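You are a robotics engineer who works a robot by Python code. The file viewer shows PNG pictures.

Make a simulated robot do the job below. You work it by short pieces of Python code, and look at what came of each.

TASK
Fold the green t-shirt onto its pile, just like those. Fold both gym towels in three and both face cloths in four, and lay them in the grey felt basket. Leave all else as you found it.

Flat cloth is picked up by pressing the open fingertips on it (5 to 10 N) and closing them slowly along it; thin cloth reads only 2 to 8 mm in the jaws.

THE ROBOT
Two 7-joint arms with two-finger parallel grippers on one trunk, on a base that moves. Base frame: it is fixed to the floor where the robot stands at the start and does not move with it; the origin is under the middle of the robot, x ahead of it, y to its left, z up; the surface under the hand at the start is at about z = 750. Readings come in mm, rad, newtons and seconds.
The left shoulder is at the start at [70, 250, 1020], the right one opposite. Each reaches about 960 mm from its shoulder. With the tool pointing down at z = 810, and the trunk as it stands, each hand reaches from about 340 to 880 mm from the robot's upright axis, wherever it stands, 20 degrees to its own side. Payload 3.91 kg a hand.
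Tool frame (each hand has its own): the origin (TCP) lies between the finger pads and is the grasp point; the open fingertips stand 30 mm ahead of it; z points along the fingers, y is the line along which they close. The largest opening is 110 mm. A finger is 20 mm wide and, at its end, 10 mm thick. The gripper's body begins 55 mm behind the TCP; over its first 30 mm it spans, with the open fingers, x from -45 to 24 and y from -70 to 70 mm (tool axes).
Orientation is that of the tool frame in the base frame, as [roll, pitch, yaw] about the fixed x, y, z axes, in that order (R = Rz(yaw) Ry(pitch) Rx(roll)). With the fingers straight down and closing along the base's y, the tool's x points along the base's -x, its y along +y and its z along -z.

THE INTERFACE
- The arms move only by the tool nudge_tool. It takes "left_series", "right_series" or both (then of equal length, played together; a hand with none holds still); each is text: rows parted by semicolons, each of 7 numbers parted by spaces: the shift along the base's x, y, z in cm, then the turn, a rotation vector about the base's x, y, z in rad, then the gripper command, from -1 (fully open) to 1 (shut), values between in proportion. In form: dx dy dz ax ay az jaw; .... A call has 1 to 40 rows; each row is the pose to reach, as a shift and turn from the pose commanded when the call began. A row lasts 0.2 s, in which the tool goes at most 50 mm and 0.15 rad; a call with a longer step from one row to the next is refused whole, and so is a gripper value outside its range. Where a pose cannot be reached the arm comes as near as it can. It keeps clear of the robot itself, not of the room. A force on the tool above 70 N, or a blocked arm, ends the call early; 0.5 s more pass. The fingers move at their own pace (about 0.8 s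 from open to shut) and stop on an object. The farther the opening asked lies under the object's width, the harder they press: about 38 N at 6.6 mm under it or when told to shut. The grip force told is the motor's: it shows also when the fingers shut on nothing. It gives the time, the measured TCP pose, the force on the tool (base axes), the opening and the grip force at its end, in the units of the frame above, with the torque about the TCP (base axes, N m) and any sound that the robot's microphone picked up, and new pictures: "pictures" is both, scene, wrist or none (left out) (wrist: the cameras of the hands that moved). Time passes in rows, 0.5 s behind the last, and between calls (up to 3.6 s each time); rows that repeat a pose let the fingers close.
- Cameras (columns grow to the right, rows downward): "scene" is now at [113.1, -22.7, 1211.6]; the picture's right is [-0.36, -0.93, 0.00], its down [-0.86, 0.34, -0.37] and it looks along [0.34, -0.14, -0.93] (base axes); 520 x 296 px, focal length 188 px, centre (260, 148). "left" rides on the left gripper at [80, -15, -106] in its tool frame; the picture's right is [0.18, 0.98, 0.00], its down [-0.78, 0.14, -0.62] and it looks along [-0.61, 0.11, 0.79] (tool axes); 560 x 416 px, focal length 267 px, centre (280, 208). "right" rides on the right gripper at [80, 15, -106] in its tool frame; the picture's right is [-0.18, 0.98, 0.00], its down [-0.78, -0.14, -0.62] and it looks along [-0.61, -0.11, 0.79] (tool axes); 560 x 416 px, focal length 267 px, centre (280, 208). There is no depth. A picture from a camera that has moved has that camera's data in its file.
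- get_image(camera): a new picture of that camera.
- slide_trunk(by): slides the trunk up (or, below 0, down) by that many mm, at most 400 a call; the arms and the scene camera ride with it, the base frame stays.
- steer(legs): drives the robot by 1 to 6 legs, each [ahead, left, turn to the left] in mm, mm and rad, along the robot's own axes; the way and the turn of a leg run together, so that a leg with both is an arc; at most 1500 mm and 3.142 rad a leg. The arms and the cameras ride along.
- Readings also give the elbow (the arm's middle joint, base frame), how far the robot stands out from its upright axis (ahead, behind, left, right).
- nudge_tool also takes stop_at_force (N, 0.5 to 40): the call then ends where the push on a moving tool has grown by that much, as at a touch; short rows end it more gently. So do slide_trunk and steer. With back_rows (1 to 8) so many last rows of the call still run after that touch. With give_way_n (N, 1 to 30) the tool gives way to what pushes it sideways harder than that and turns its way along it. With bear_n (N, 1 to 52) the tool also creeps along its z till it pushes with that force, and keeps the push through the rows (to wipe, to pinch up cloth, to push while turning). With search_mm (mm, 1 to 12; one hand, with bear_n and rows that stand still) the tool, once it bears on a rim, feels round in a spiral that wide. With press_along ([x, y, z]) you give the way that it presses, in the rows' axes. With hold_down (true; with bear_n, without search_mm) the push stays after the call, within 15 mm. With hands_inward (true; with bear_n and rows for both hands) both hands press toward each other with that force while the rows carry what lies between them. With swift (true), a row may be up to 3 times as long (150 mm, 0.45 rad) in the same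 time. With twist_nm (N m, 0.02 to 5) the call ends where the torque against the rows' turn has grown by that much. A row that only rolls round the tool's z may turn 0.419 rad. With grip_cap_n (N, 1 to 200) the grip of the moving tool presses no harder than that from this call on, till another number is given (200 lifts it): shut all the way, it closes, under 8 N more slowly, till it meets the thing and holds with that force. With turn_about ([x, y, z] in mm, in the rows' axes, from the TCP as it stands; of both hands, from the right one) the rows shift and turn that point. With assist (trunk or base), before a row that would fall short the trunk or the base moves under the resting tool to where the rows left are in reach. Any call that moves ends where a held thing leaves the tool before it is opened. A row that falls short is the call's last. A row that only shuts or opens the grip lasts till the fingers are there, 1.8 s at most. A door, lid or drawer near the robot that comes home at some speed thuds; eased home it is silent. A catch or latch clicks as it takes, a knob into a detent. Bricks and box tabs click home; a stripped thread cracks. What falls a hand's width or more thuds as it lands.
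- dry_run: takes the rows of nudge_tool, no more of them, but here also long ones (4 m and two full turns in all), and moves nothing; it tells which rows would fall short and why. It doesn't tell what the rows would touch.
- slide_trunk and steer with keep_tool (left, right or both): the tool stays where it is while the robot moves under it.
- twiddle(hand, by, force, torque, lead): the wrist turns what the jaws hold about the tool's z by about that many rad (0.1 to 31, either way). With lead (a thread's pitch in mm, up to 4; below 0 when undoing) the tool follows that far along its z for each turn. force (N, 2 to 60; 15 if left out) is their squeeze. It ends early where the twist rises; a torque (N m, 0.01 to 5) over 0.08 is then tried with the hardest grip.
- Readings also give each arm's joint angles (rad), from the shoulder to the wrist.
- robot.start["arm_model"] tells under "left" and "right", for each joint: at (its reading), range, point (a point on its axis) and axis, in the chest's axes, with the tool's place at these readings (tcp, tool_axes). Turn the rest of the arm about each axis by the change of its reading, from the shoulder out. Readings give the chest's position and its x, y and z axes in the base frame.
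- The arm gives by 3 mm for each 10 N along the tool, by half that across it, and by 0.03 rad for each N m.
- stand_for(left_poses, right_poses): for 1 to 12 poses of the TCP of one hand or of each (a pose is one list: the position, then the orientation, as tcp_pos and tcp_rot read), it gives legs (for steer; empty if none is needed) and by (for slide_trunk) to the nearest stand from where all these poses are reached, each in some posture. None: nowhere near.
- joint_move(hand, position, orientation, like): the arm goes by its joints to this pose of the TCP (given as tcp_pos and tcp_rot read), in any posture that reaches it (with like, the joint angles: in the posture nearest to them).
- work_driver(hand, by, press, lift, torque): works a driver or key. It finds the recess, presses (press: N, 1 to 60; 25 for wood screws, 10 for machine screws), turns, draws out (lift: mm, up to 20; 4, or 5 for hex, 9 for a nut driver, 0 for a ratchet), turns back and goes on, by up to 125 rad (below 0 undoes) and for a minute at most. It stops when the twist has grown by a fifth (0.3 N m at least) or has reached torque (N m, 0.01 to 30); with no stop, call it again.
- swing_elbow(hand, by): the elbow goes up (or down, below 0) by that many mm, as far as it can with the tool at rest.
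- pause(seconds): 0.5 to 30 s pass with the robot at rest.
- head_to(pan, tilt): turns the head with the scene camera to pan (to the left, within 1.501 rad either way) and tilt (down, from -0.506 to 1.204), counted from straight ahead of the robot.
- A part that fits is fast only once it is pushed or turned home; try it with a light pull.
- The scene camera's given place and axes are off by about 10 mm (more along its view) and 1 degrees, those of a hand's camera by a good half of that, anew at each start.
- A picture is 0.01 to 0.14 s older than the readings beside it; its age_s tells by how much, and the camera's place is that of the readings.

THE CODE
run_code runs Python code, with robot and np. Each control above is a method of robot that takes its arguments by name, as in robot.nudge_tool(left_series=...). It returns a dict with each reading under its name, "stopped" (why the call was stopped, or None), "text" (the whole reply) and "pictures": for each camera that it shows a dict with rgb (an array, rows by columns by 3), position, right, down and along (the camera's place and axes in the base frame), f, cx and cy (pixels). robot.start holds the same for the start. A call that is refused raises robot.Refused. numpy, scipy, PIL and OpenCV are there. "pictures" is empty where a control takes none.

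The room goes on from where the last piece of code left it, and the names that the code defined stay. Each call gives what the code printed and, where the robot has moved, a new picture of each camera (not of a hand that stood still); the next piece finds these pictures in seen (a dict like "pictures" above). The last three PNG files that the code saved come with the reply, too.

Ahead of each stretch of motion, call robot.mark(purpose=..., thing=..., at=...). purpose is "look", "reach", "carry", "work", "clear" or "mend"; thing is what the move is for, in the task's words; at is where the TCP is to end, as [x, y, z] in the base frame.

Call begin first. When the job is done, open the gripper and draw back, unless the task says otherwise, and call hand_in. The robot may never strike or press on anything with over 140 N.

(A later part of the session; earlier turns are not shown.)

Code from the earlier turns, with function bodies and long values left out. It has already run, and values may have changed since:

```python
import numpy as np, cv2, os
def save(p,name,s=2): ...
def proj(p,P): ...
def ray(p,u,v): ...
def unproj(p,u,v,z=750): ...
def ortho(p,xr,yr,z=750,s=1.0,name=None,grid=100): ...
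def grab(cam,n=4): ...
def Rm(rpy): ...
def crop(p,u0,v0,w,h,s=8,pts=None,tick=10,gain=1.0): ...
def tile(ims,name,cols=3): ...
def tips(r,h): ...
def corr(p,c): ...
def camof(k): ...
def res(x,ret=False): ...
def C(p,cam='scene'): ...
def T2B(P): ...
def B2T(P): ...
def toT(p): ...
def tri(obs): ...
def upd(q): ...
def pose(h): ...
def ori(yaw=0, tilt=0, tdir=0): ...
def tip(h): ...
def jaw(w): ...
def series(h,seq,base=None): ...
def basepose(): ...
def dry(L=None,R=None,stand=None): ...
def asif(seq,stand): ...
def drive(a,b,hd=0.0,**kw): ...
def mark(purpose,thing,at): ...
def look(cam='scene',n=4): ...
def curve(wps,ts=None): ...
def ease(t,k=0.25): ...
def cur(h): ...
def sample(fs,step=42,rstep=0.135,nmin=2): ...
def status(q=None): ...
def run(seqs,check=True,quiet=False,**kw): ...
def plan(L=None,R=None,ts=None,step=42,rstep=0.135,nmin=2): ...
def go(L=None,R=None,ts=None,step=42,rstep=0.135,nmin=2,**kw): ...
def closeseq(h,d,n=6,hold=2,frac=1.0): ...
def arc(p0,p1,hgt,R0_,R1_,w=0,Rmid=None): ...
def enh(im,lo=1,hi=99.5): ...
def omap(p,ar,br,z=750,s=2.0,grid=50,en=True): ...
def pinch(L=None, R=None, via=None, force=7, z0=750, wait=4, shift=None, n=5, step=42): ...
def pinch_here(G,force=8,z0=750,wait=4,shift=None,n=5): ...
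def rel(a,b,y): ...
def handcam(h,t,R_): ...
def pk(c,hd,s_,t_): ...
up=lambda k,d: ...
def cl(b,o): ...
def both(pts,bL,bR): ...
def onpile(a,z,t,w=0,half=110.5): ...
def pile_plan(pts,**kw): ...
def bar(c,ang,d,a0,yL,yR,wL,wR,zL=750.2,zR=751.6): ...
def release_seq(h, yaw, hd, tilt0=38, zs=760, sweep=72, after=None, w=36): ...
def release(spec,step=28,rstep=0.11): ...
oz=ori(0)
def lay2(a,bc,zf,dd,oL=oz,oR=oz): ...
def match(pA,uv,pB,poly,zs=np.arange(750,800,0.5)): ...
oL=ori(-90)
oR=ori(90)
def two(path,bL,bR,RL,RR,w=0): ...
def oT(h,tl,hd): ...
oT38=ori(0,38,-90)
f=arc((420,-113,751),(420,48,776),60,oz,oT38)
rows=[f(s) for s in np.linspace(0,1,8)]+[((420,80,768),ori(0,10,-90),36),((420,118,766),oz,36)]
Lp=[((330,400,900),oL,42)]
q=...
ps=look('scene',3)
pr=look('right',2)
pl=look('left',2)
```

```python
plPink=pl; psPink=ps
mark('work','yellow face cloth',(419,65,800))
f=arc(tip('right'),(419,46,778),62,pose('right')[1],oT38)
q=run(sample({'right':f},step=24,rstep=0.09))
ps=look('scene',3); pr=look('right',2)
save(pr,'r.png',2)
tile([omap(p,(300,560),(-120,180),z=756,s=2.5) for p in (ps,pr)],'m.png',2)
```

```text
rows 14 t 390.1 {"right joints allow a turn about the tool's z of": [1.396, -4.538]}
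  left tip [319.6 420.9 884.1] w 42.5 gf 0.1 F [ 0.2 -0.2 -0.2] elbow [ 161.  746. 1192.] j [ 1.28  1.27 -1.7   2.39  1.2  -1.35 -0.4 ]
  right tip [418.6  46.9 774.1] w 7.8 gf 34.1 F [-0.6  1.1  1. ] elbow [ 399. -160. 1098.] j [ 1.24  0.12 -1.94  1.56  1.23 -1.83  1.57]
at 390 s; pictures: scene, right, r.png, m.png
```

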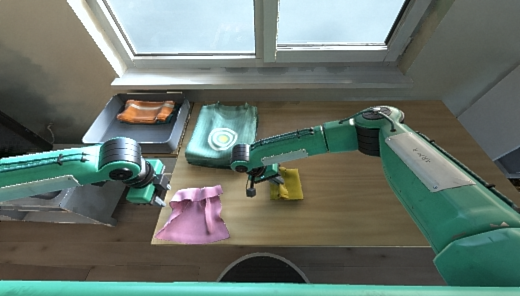

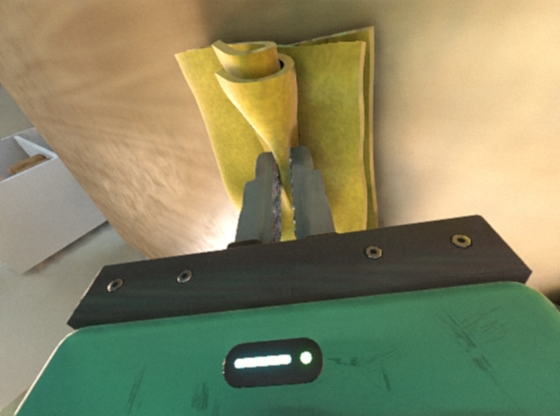

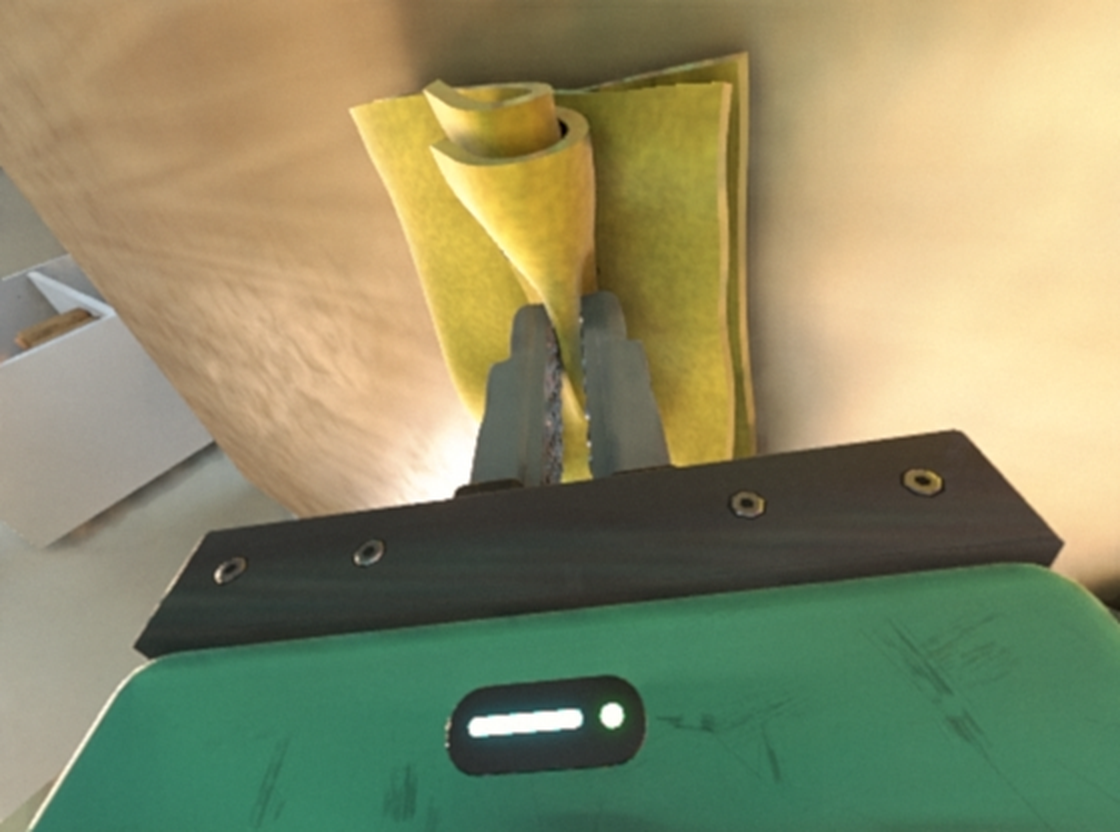

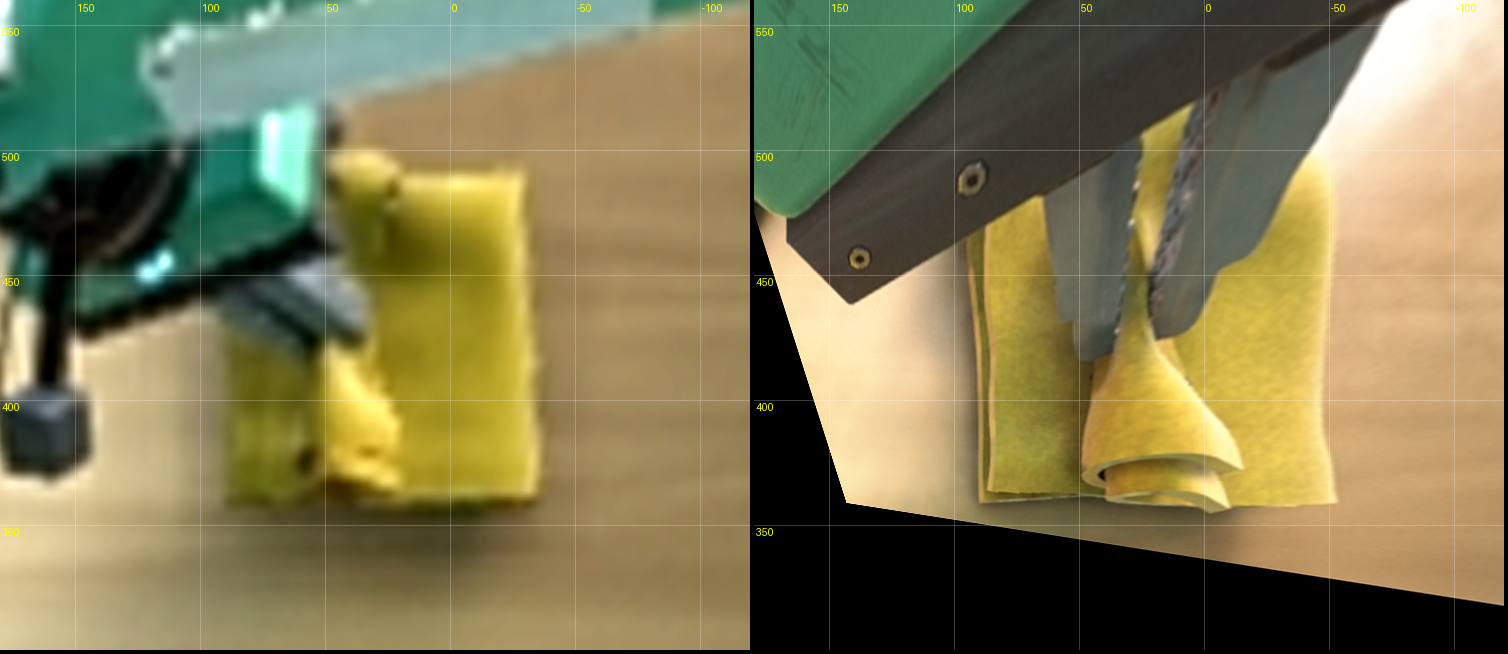

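```python
def release1(h,off=(0,0,0),after=(),step=26,**k):
    s,w=release_seq(h,**k); off=np.array(off,float)
    s=[(t+off,R,o) for t,R,o in s]; w=[(t+off,R,o) for t,R,o in w]+list(after)
    return run({h:s+sample({h:curve(w)},step=step,rstep=0.11)[h]})
mark('clear','yellow face cloth',(405,125,865))
q=release1('right',off=(0,-4,0),yaw=0,hd=90,zs=767,sweep=70,after=[((417,120,790),oz,38),((400,125,835),oz,42)])
ps=look('scene',3); pr=look('right',2)
save(pr,'r.png',2)
tile([omap(p,(300,560),(-120,180),z=760,s=2.5) for p in (ps,pr)],'m.png',2)
```

```text
rows 15 t 393.7 {"right joints allow a turn about the tool's z of": [1.745, -4.712]}
  left tip [319.6 420.8 884. ] w 42.5 gf 0.0 F [-0.  -0.1  0.3] elbow [ 161.  746. 1192.] j [ 1.28  1.27 -1.71  2.39  1.2  -1.35 -0.4 ]
  right tip [399.4 124.5 835. ] w 42.5 gf 0.0 F [-0.3  0.2  0.2] elbow [ 393. -238. 1127.] j [ 1.3   0.32 -1.76  1.88  1.23 -1.41  1.61]
at 394 s; pictures: scene, right, r.png, m.png
```

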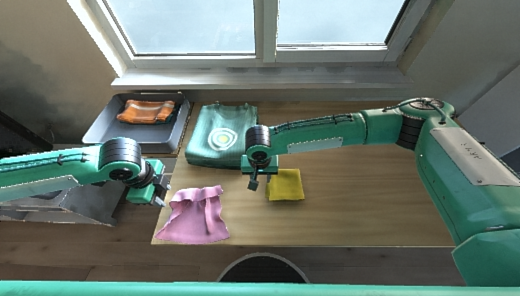

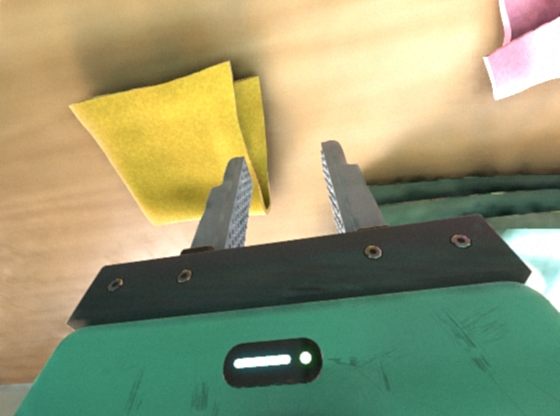

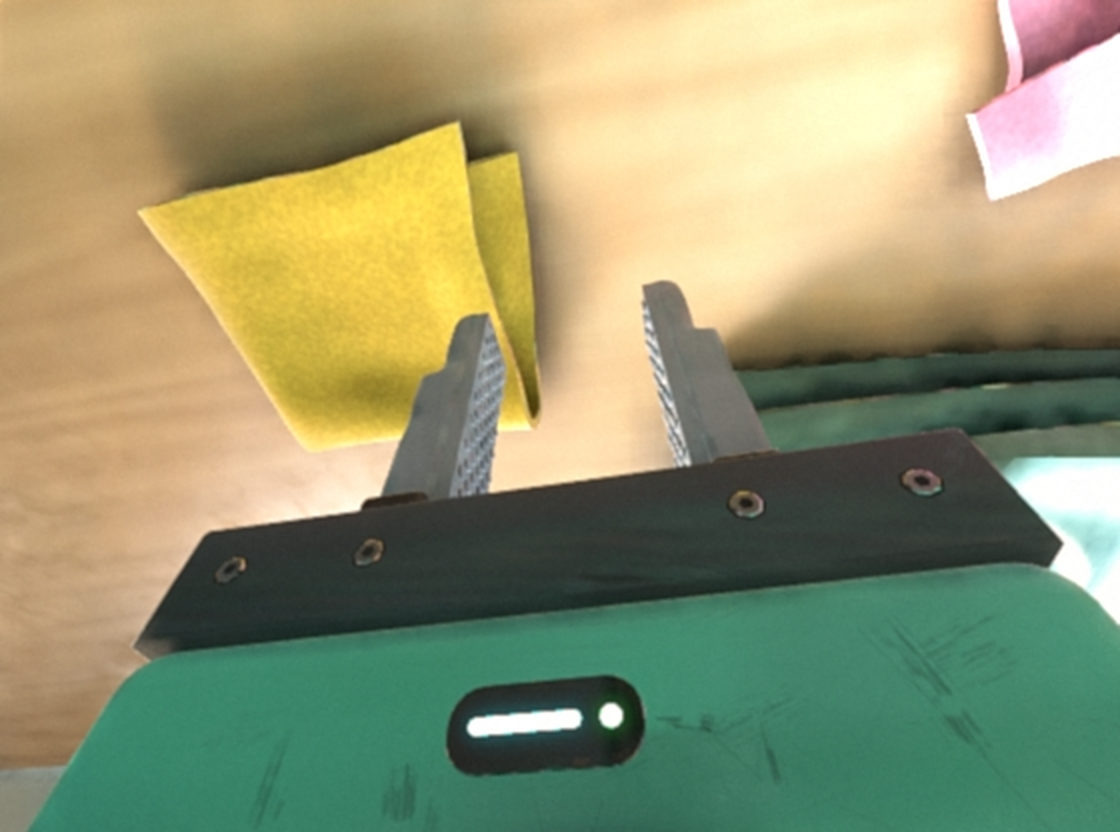

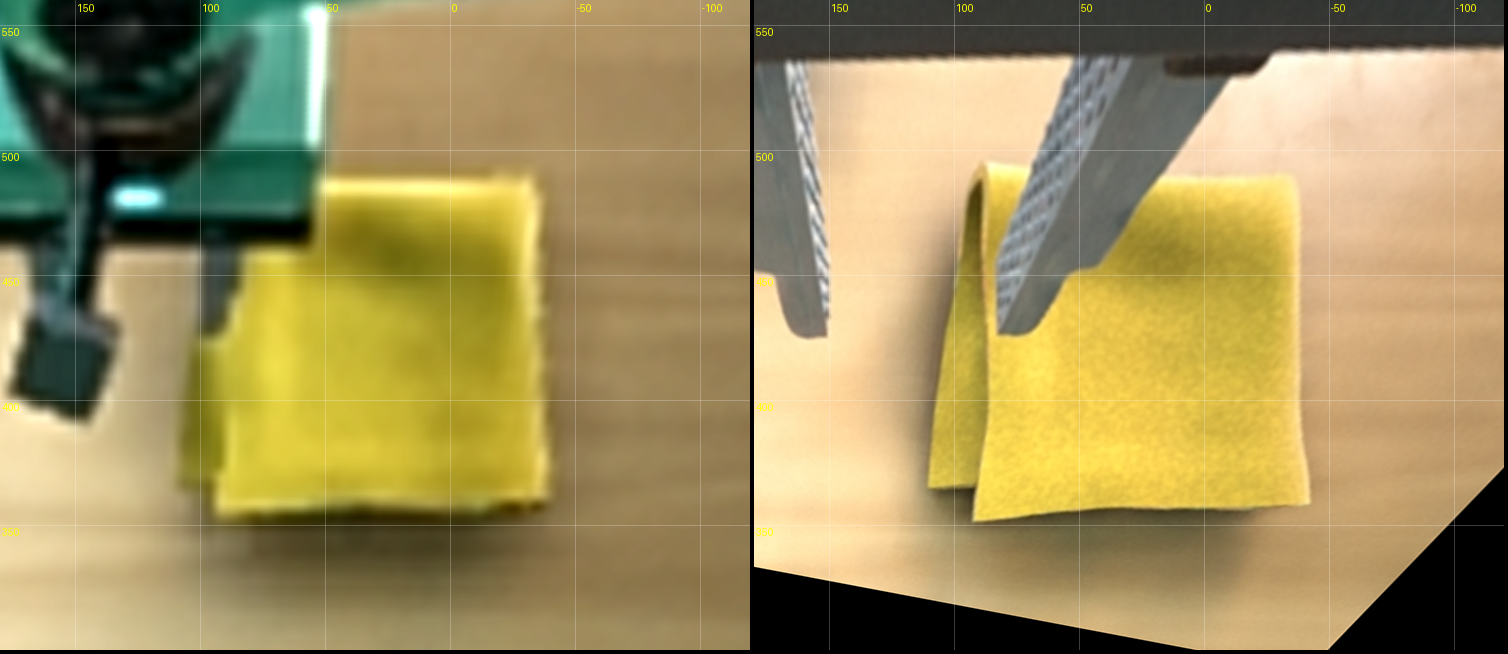

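```python
pl=look('left',3); ps=look('scene',5)
tile([omap(p,(180,470),(200,520),z=754,s=2.5) for p in (ps,pl)],'m.png',2)
tile([crop(pl,150,0,230,240,s=5,gain=0.9)],'a.png',1)
print(pl['position'])
```

```text
[ 304.547  495.07  1015.096]
at 394 s; pictures: m.png, a.png
```

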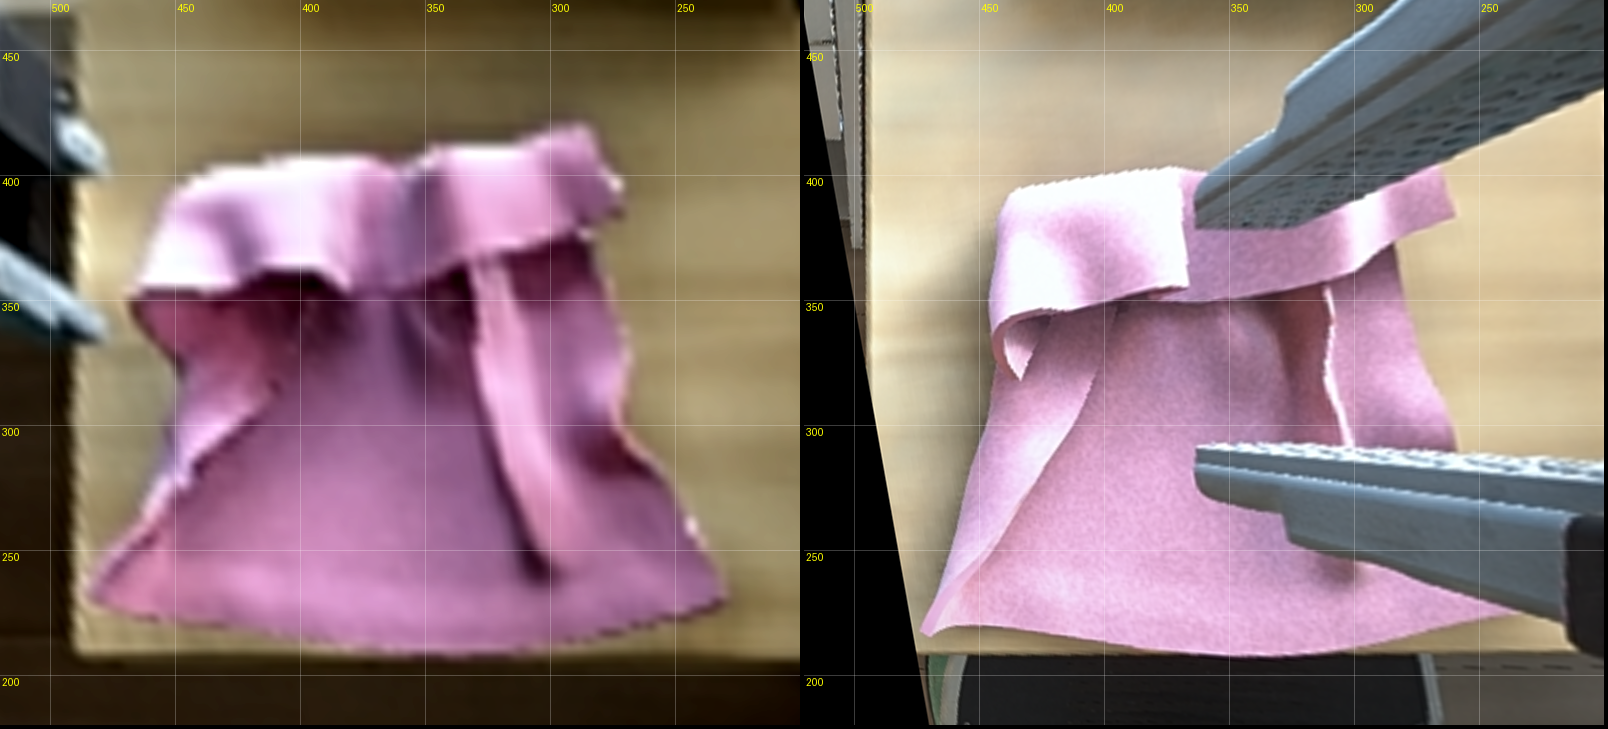

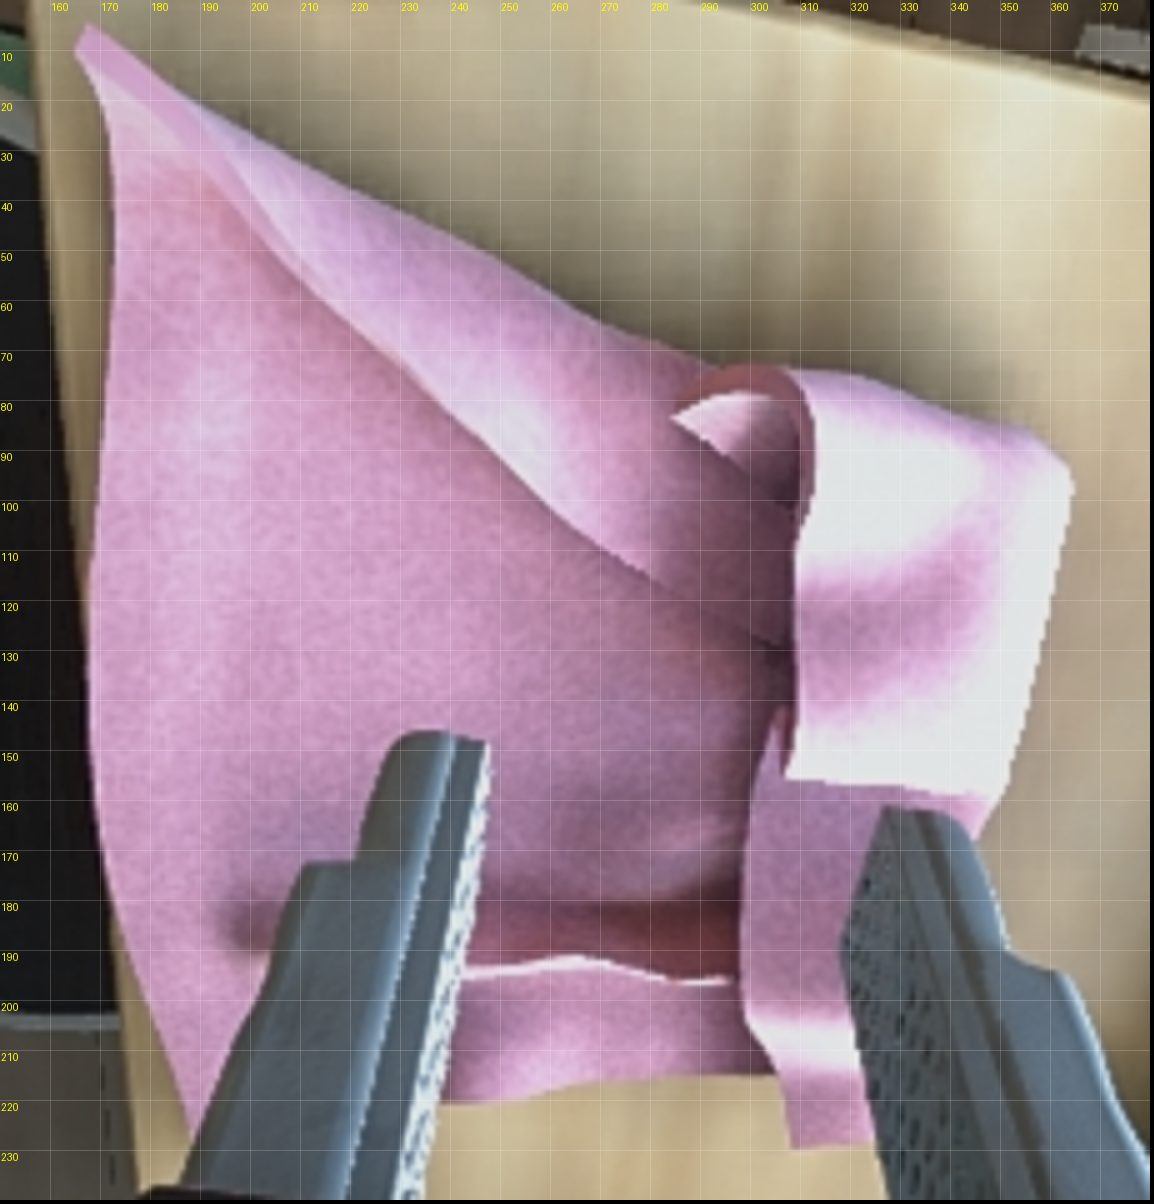

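```python
st=(-115,310,0,0)
def chk(L,R): print(dry(L,R,stand=st)['text'][:300])
chk([((245,430,760),oL,42),((245,470,752),oL,42),((330,440,900),oL,0),((430,420,1005),oL,0),((310,420,890),oL,0),((210,420,828),oL,0),((347,420,771),oT('left',38,180),0),((417,420,760),oL,36)],
    [((251,257,750),ori(115),42),((255,235,752),oR,42),((330,205,900),oR,0),((430,185,1005),oR,0),((310,185,890),oR,0),((210,185,828),oR,0),((347,185,771),oT('right',38,180),0),((417,185,760),oR,36)])
```

```text
every row is in reach
at 394 s; pictures: scene
```

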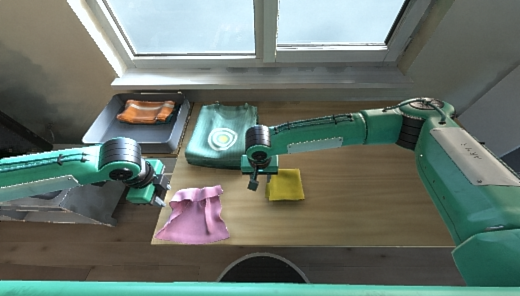

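```python
mark('reach','pink face cloth',(250,258,840))
q=drive(-115,310,0)
oP=ori(115)
q=go(L=[((246,440,815),oL,42)],R=[((251,257,810),oP,42)],step=40)
ps=look('scene',4); pr=look('right',3); pl=look('left',3)
tile([omap(p,(180,440),(200,520),z=754,s=2) for p in (ps,pl,pr)],'m.png',3)
save(pr,'r.png',2); save(pl,'l.png',2)
```

```text
drive None [-113.207  307.402   -0.002]
rows 20 t 400.6 {"left joints allow a turn about the tool's z of": [3.491, -3.491], "right joints allow a turn about the tool's z of": [3.84, -3.142]}
  left tip [246.2 438.2 815. ] w 42.5 gf 0.1 F [ 0.2  0.2 -0.2] elbow [ 243.  803. 1095.] j [ 1.13  0.7  -1.75  2.25  1.01 -1.44  0.05]
  right tip [251.  255.5 810.1] w 42.5 gf 0.0 F [-0.2 -0.   0.2] elbow [ 326.  -76. 1181.] j [ 1.46  0.39 -2.08  2.14  1.15 -1.18 -0.14]
at 401 s; pictures: scene, right, left, m.png, r.png, l.png
```

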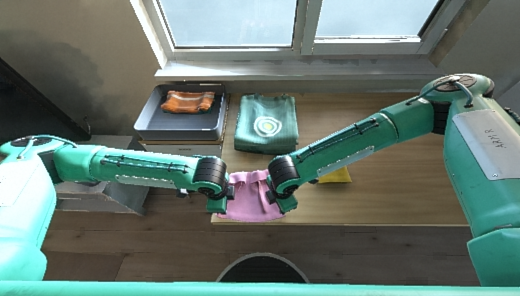

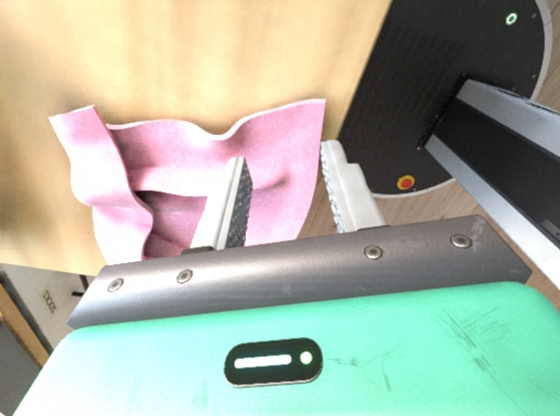

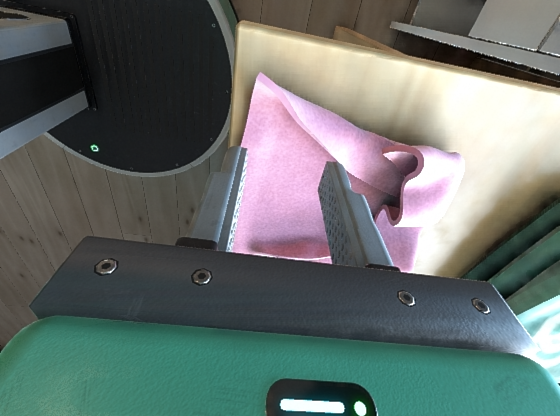

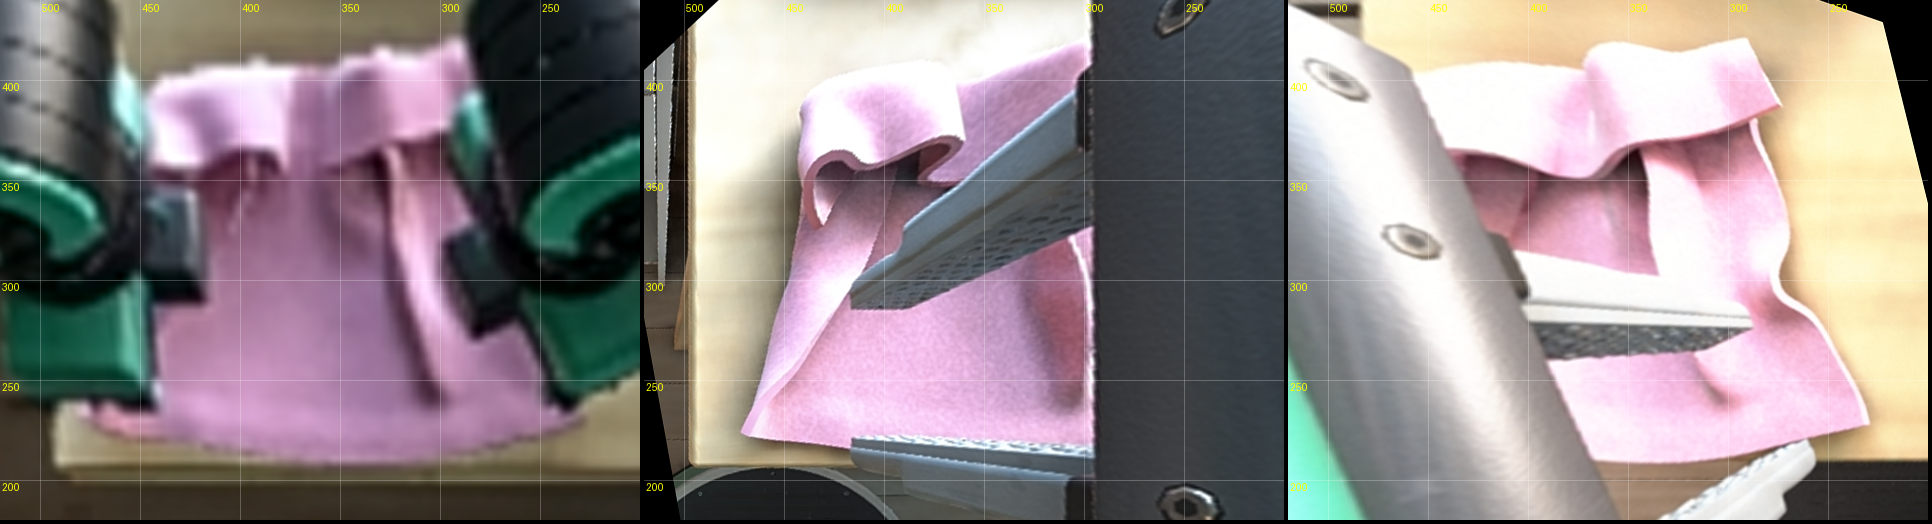

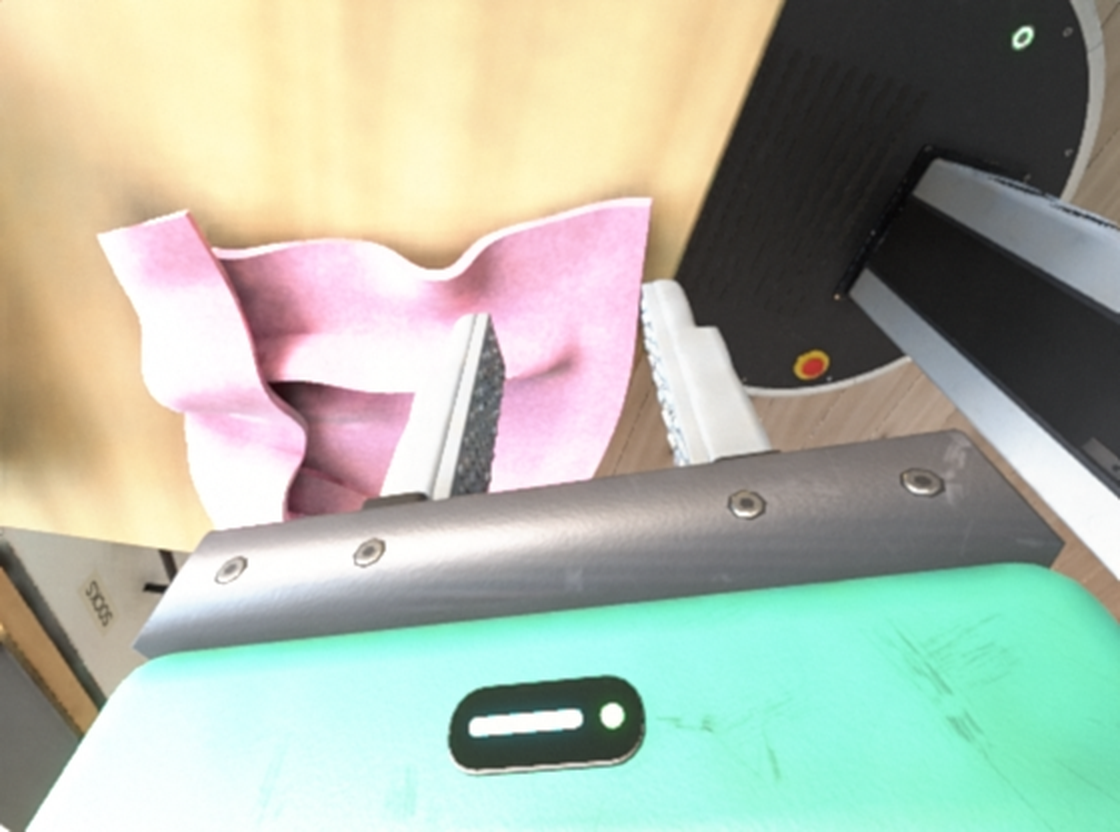

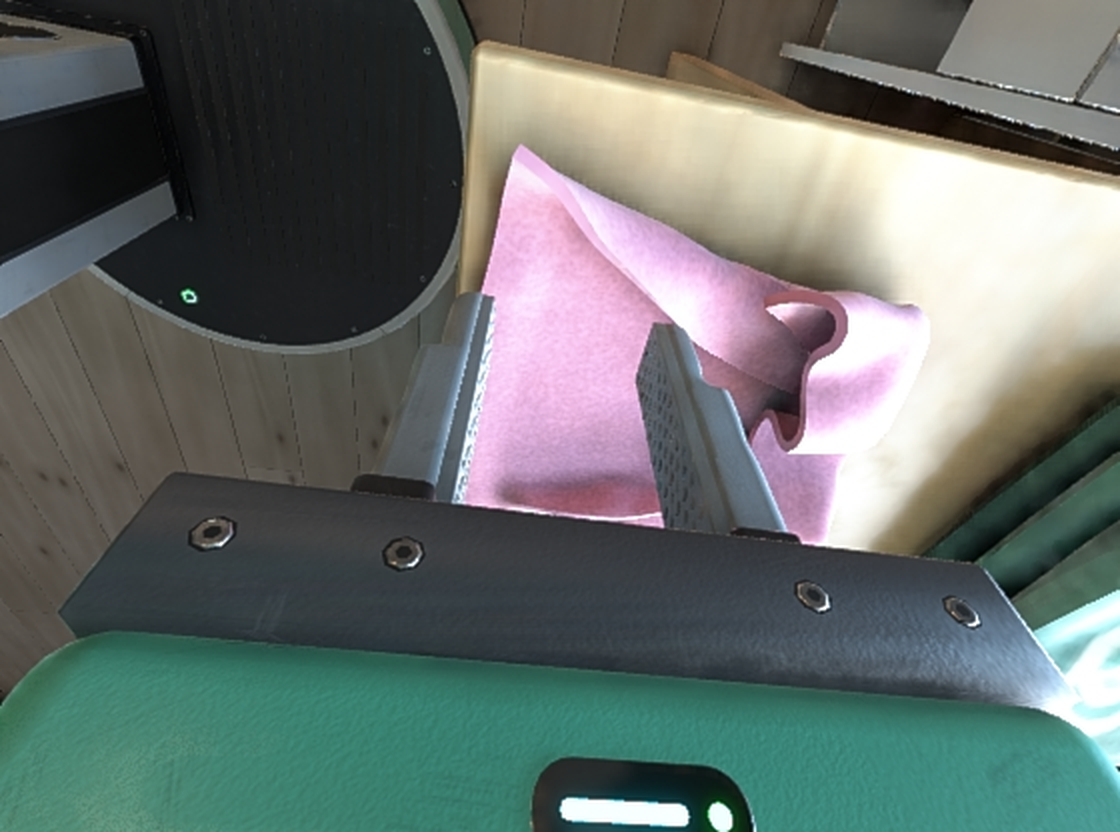

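```python
print(tri([(pr,(325.5,99.5)),(psPink,(227.7,235.5))]))
print(tri([(pl,(260,74)),(plPink,(166.5,8)),(psPink,(154.3,237))]))
polyE=[(167,8),(190,28),(200,45),(210,55),(230,71),(260,102),(283,118),(305,130)]
for uv in [(280,92),(290,112),(300,127),(330,155)]: print(uv,match(pl,uv,plPink,polyE))
im=omap(pr,(190,330),(200,340),z=756,s=6,grid=20,en=False); im2=omap(pl,(190,330),(370,510),z=754,s=6,grid=20,en=False)
tile([im2,im],'m.png',2)
```

```text
(array([231.492, 230.441, 766.089]), [[-2.5, 5.4], [1.1, 0.2]])
(array([224.821, 473.799, 775.38 ]), [[-0.2, 2.8], [1.7, -1.0], [-0.3, 0.4]])
(280, 92) (np.float64(1.9), array([237., 473., 798.]))
(290, 112) (np.float64(0.1), array([246., 459., 782.]))
(300, 127) (np.float64(0.0), array([255., 449., 776.]))
(330, 155) (np.float64(0.1), array([282., 429., 768.]))
at 401 s; pictures: m.png
```

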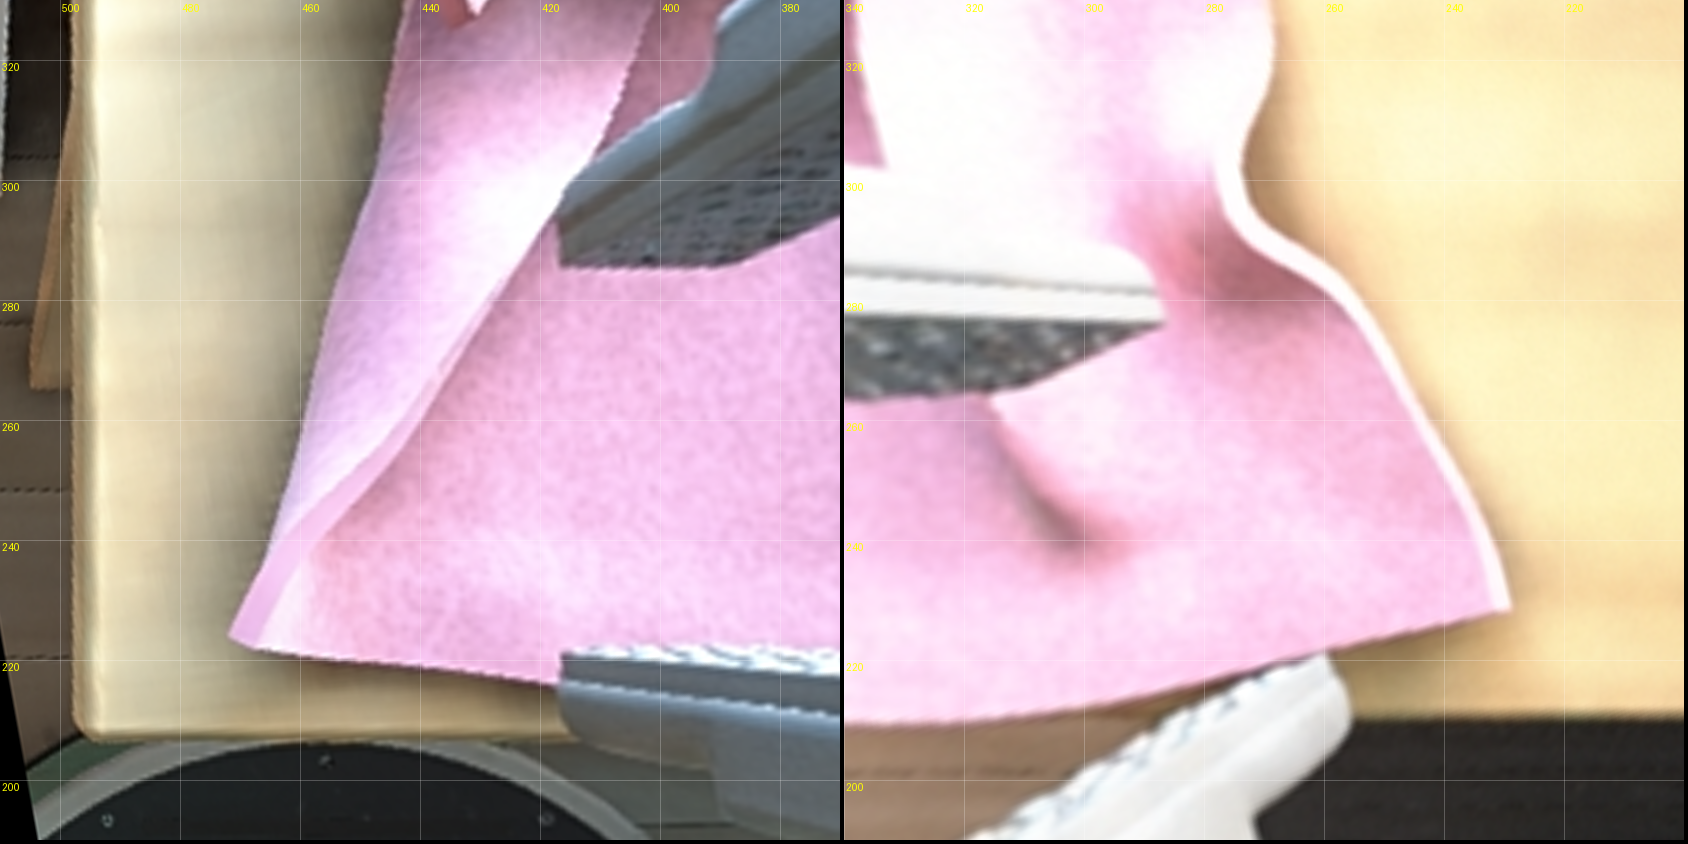

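```python
oP=ori(111)
mark('reach','pink face cloth',(251,255.5,780))
q=go(L=[((244,423,780),oL,38),((243,420,754),oL,38)],R=[((251,255.5,785),oP,42),((251,255.5,765),oP,42)],step=22,quiet=True)
if not q['stopped']:
    q=pinch_here({'right':(251,255.5,oP,42)},force=8,z0=750,wait=3)
ps=look('scene',3); pr=look('right',2); pl=look('left',2)
tile([omap(p,(180,440),(200,520),z=754,s=2) for p in (ps,pl,pr)],'m.png',3)
```

```text
rows 12 t 409.4 {'left_mean force': [0.1, -0.12, 0.21], 'right_mean force': [-0.59, -0.32, 8.72], "right joints allow a turn about the tool's z of": [4.538, -3.142]}
  left tip [242.6 420.3 754.2] w 39.4 gf 0.0 F [-0.1 -0.2  0.1] elbow [ 241.  781. 1061.] j [ 1.03  0.63 -1.8   2.12  0.9  -1.37  0.05]
  right tip [252.  255.3 752.7] w 7.1 gf 16.0 F [-0.8 -0.1  8.2] elbow [ 321.  -67. 1143.] j [ 1.35  0.37 -2.13  2.04  1.04 -1.12 -0.09]
at 409 s; pictures: scene, right, left, m.png
```

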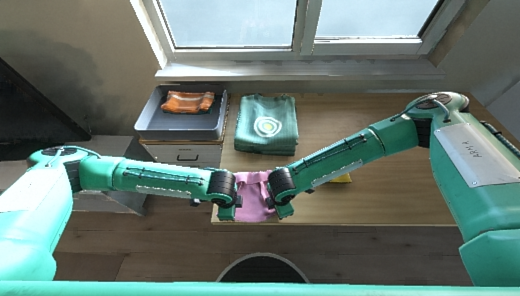

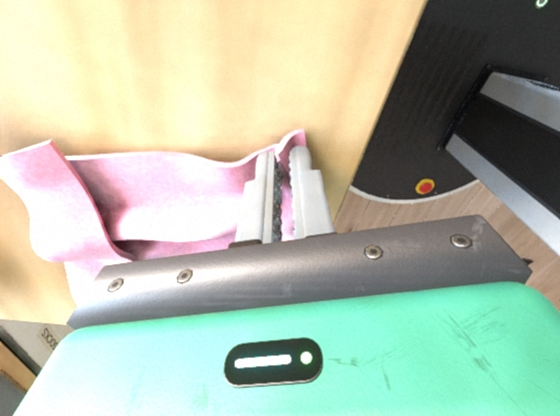

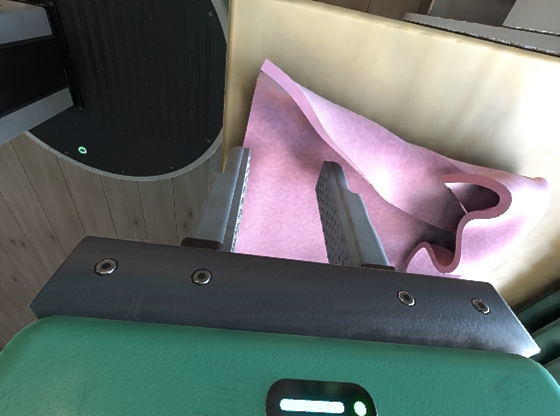

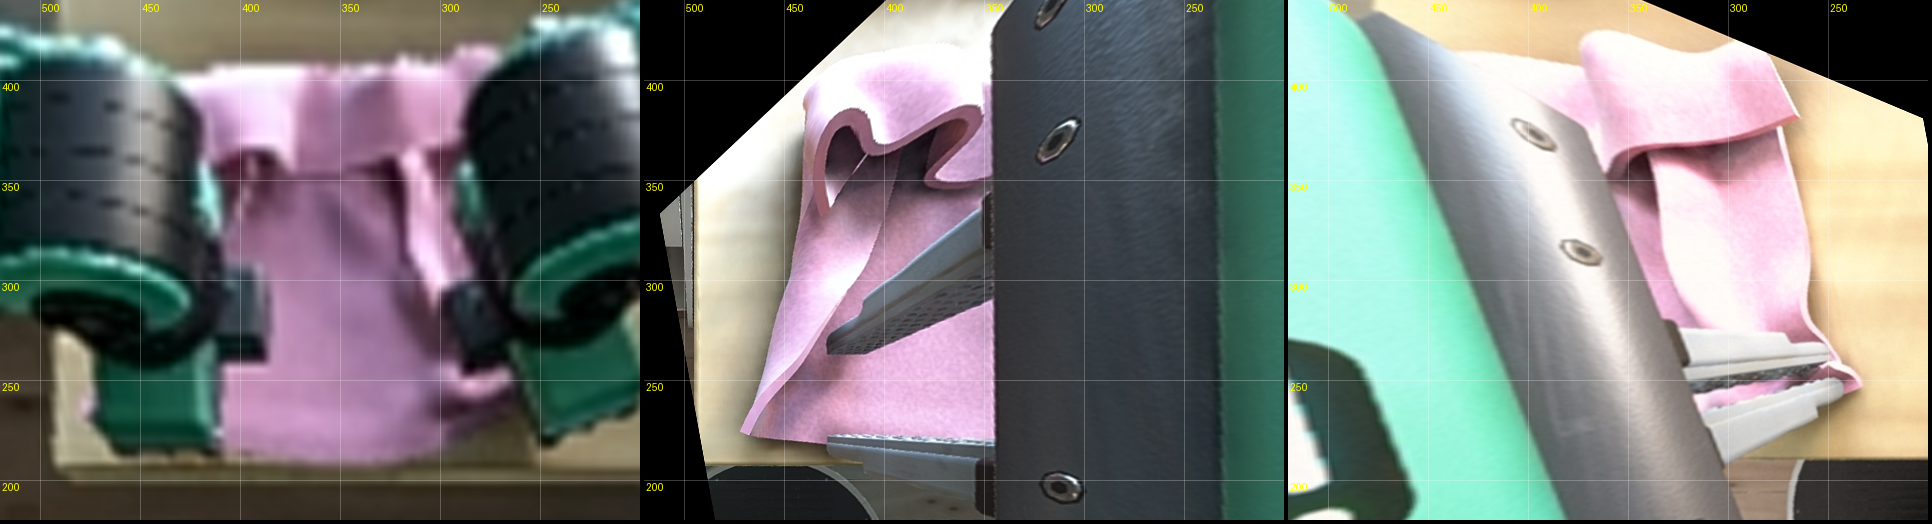

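```python
mark('work','pink face cloth',(248,460,784))
q=go(L=[((248,458,754.5),oL,38)],R=[((252,252,758),ori(108),0),((250,230,759),ori(98),0)],step=10,rstep=0.07)
ps=look('scene',3); pr=look('right',2); pl=look('left',2)
tile([omap(p,(180,440),(180,520),z=754,s=1.9) for p in (ps,pl,pr)],'m.png',3)
save(pl,'l.png',2)
```

```text
rows 6 t 411.0 {"left joints allow a turn about the tool's z of": [3.316, -4.363], "right joints allow a turn about the tool's z of": [4.014, -3.316]}
  left tip [248.2 458.2 754.4] w 36.4 gf 0.1 F [-0.1 -0.5 -0.2] elbow [ 222.  813. 1075.] j [ 1.04  0.73 -1.8   2.15  0.91 -1.34 -0.03]
  right tip [249.1 230.4 756.8] w 4.4 gf 38.4 F [0.1 0.9 1.6] elbow [ 308.  -99. 1138.] j [ 1.33  0.45 -2.11  2.08  1.03 -1.15  0.09]
at 411 s; pictures: scene, right, left, m.png, l.png
```

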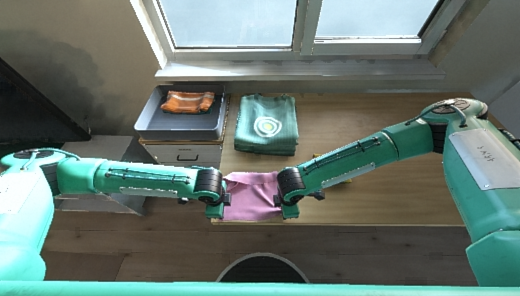

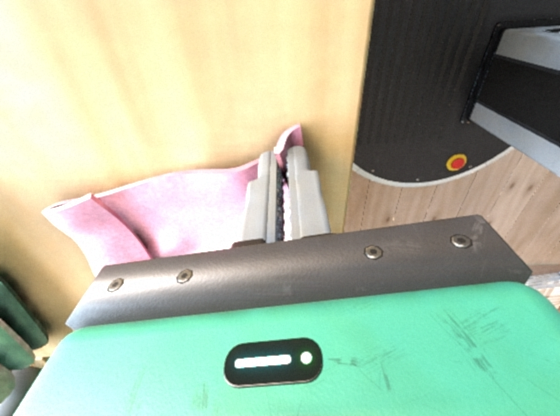

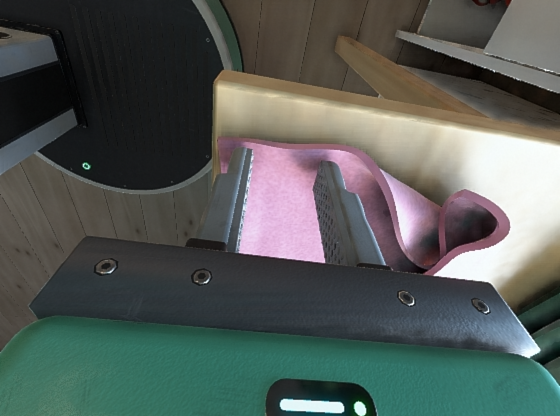

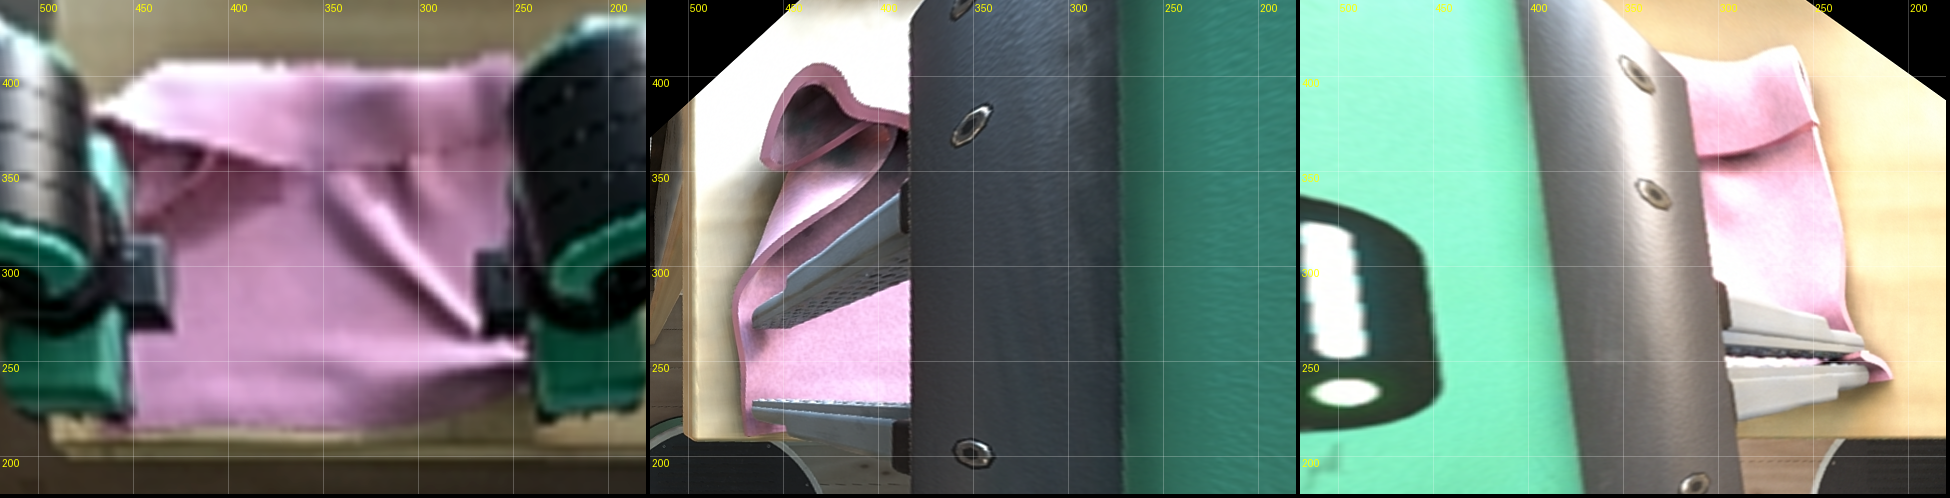

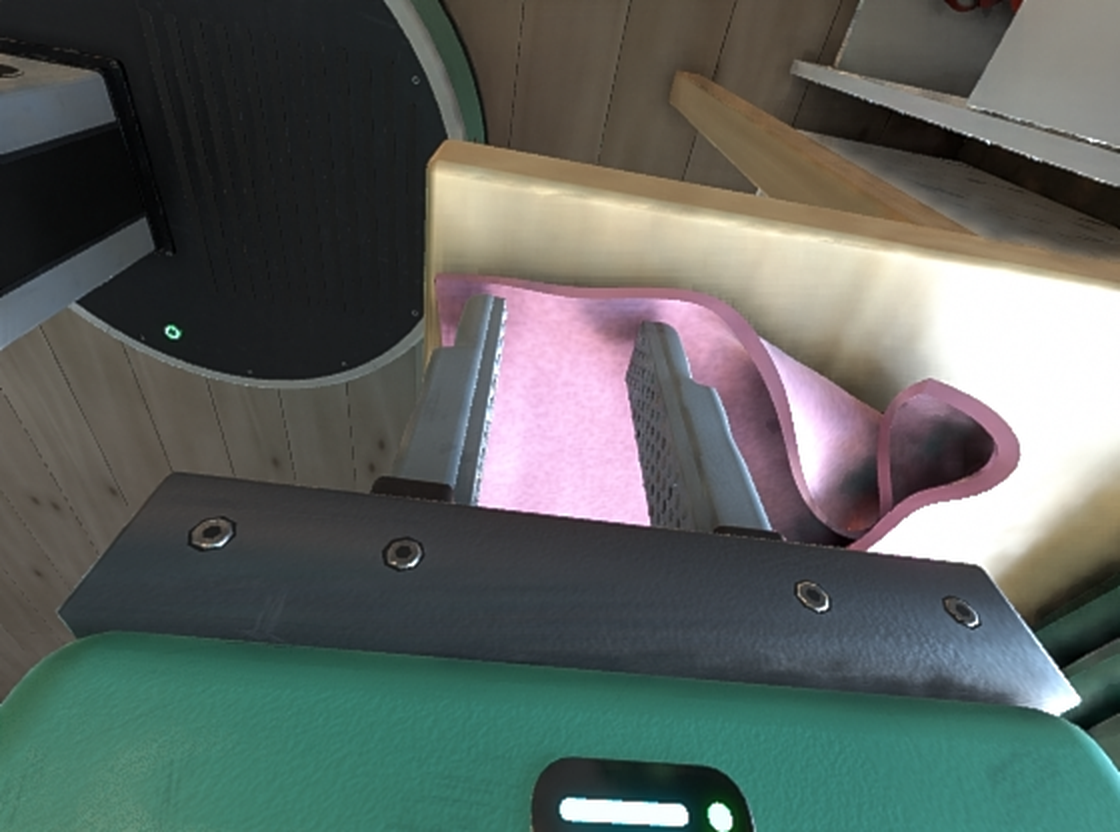

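```python
mark('reach','pink face cloth',(242.5,457,780))
run({'left':[((246,457.5,759),oL,40)]},quiet=True)
q=pinch_here({'left':(242.5,457,oL,42)},force=8,z0=750,wait=3)
ps=look('scene',3); pr=look('right',3); pl=look('left',3)
tile([crop(pl,220,100,130,130,s=6,gain=0.9),crop(pr,220,100,130,130,s=6,gain=0.8)],'a.png',2)
tile([omap(ps,(180,440),(180,520),z=754,s=2.5)],'m.png',1)
```

```text
rows 12 t 420.1 {'left_mean force': [0.68, 0.97, 8.56], 'right_mean force': [-0.26, 0.52, 1.72], "left joints allow a turn about the tool's z of": [3.316, -4.363]}
  left tip [242.9 456.3 750.6] w 6.5 gf 14.5 F [0.9 0.7 8.4] elbow [ 221.  813. 1071.] j [ 1.03  0.73 -1.8   2.15  0.88 -1.34 -0.01]
  right tip [249.  230.3 756.8] w 4.4 gf 37.7 F [-0.   0.5  1.7] elbow [ 308.  -99. 1138.] j [ 1.33  0.45 -2.11  2.08  1.03 -1.15  0.09]
at 420 s; pictures: scene, left, a.png, m.png
```

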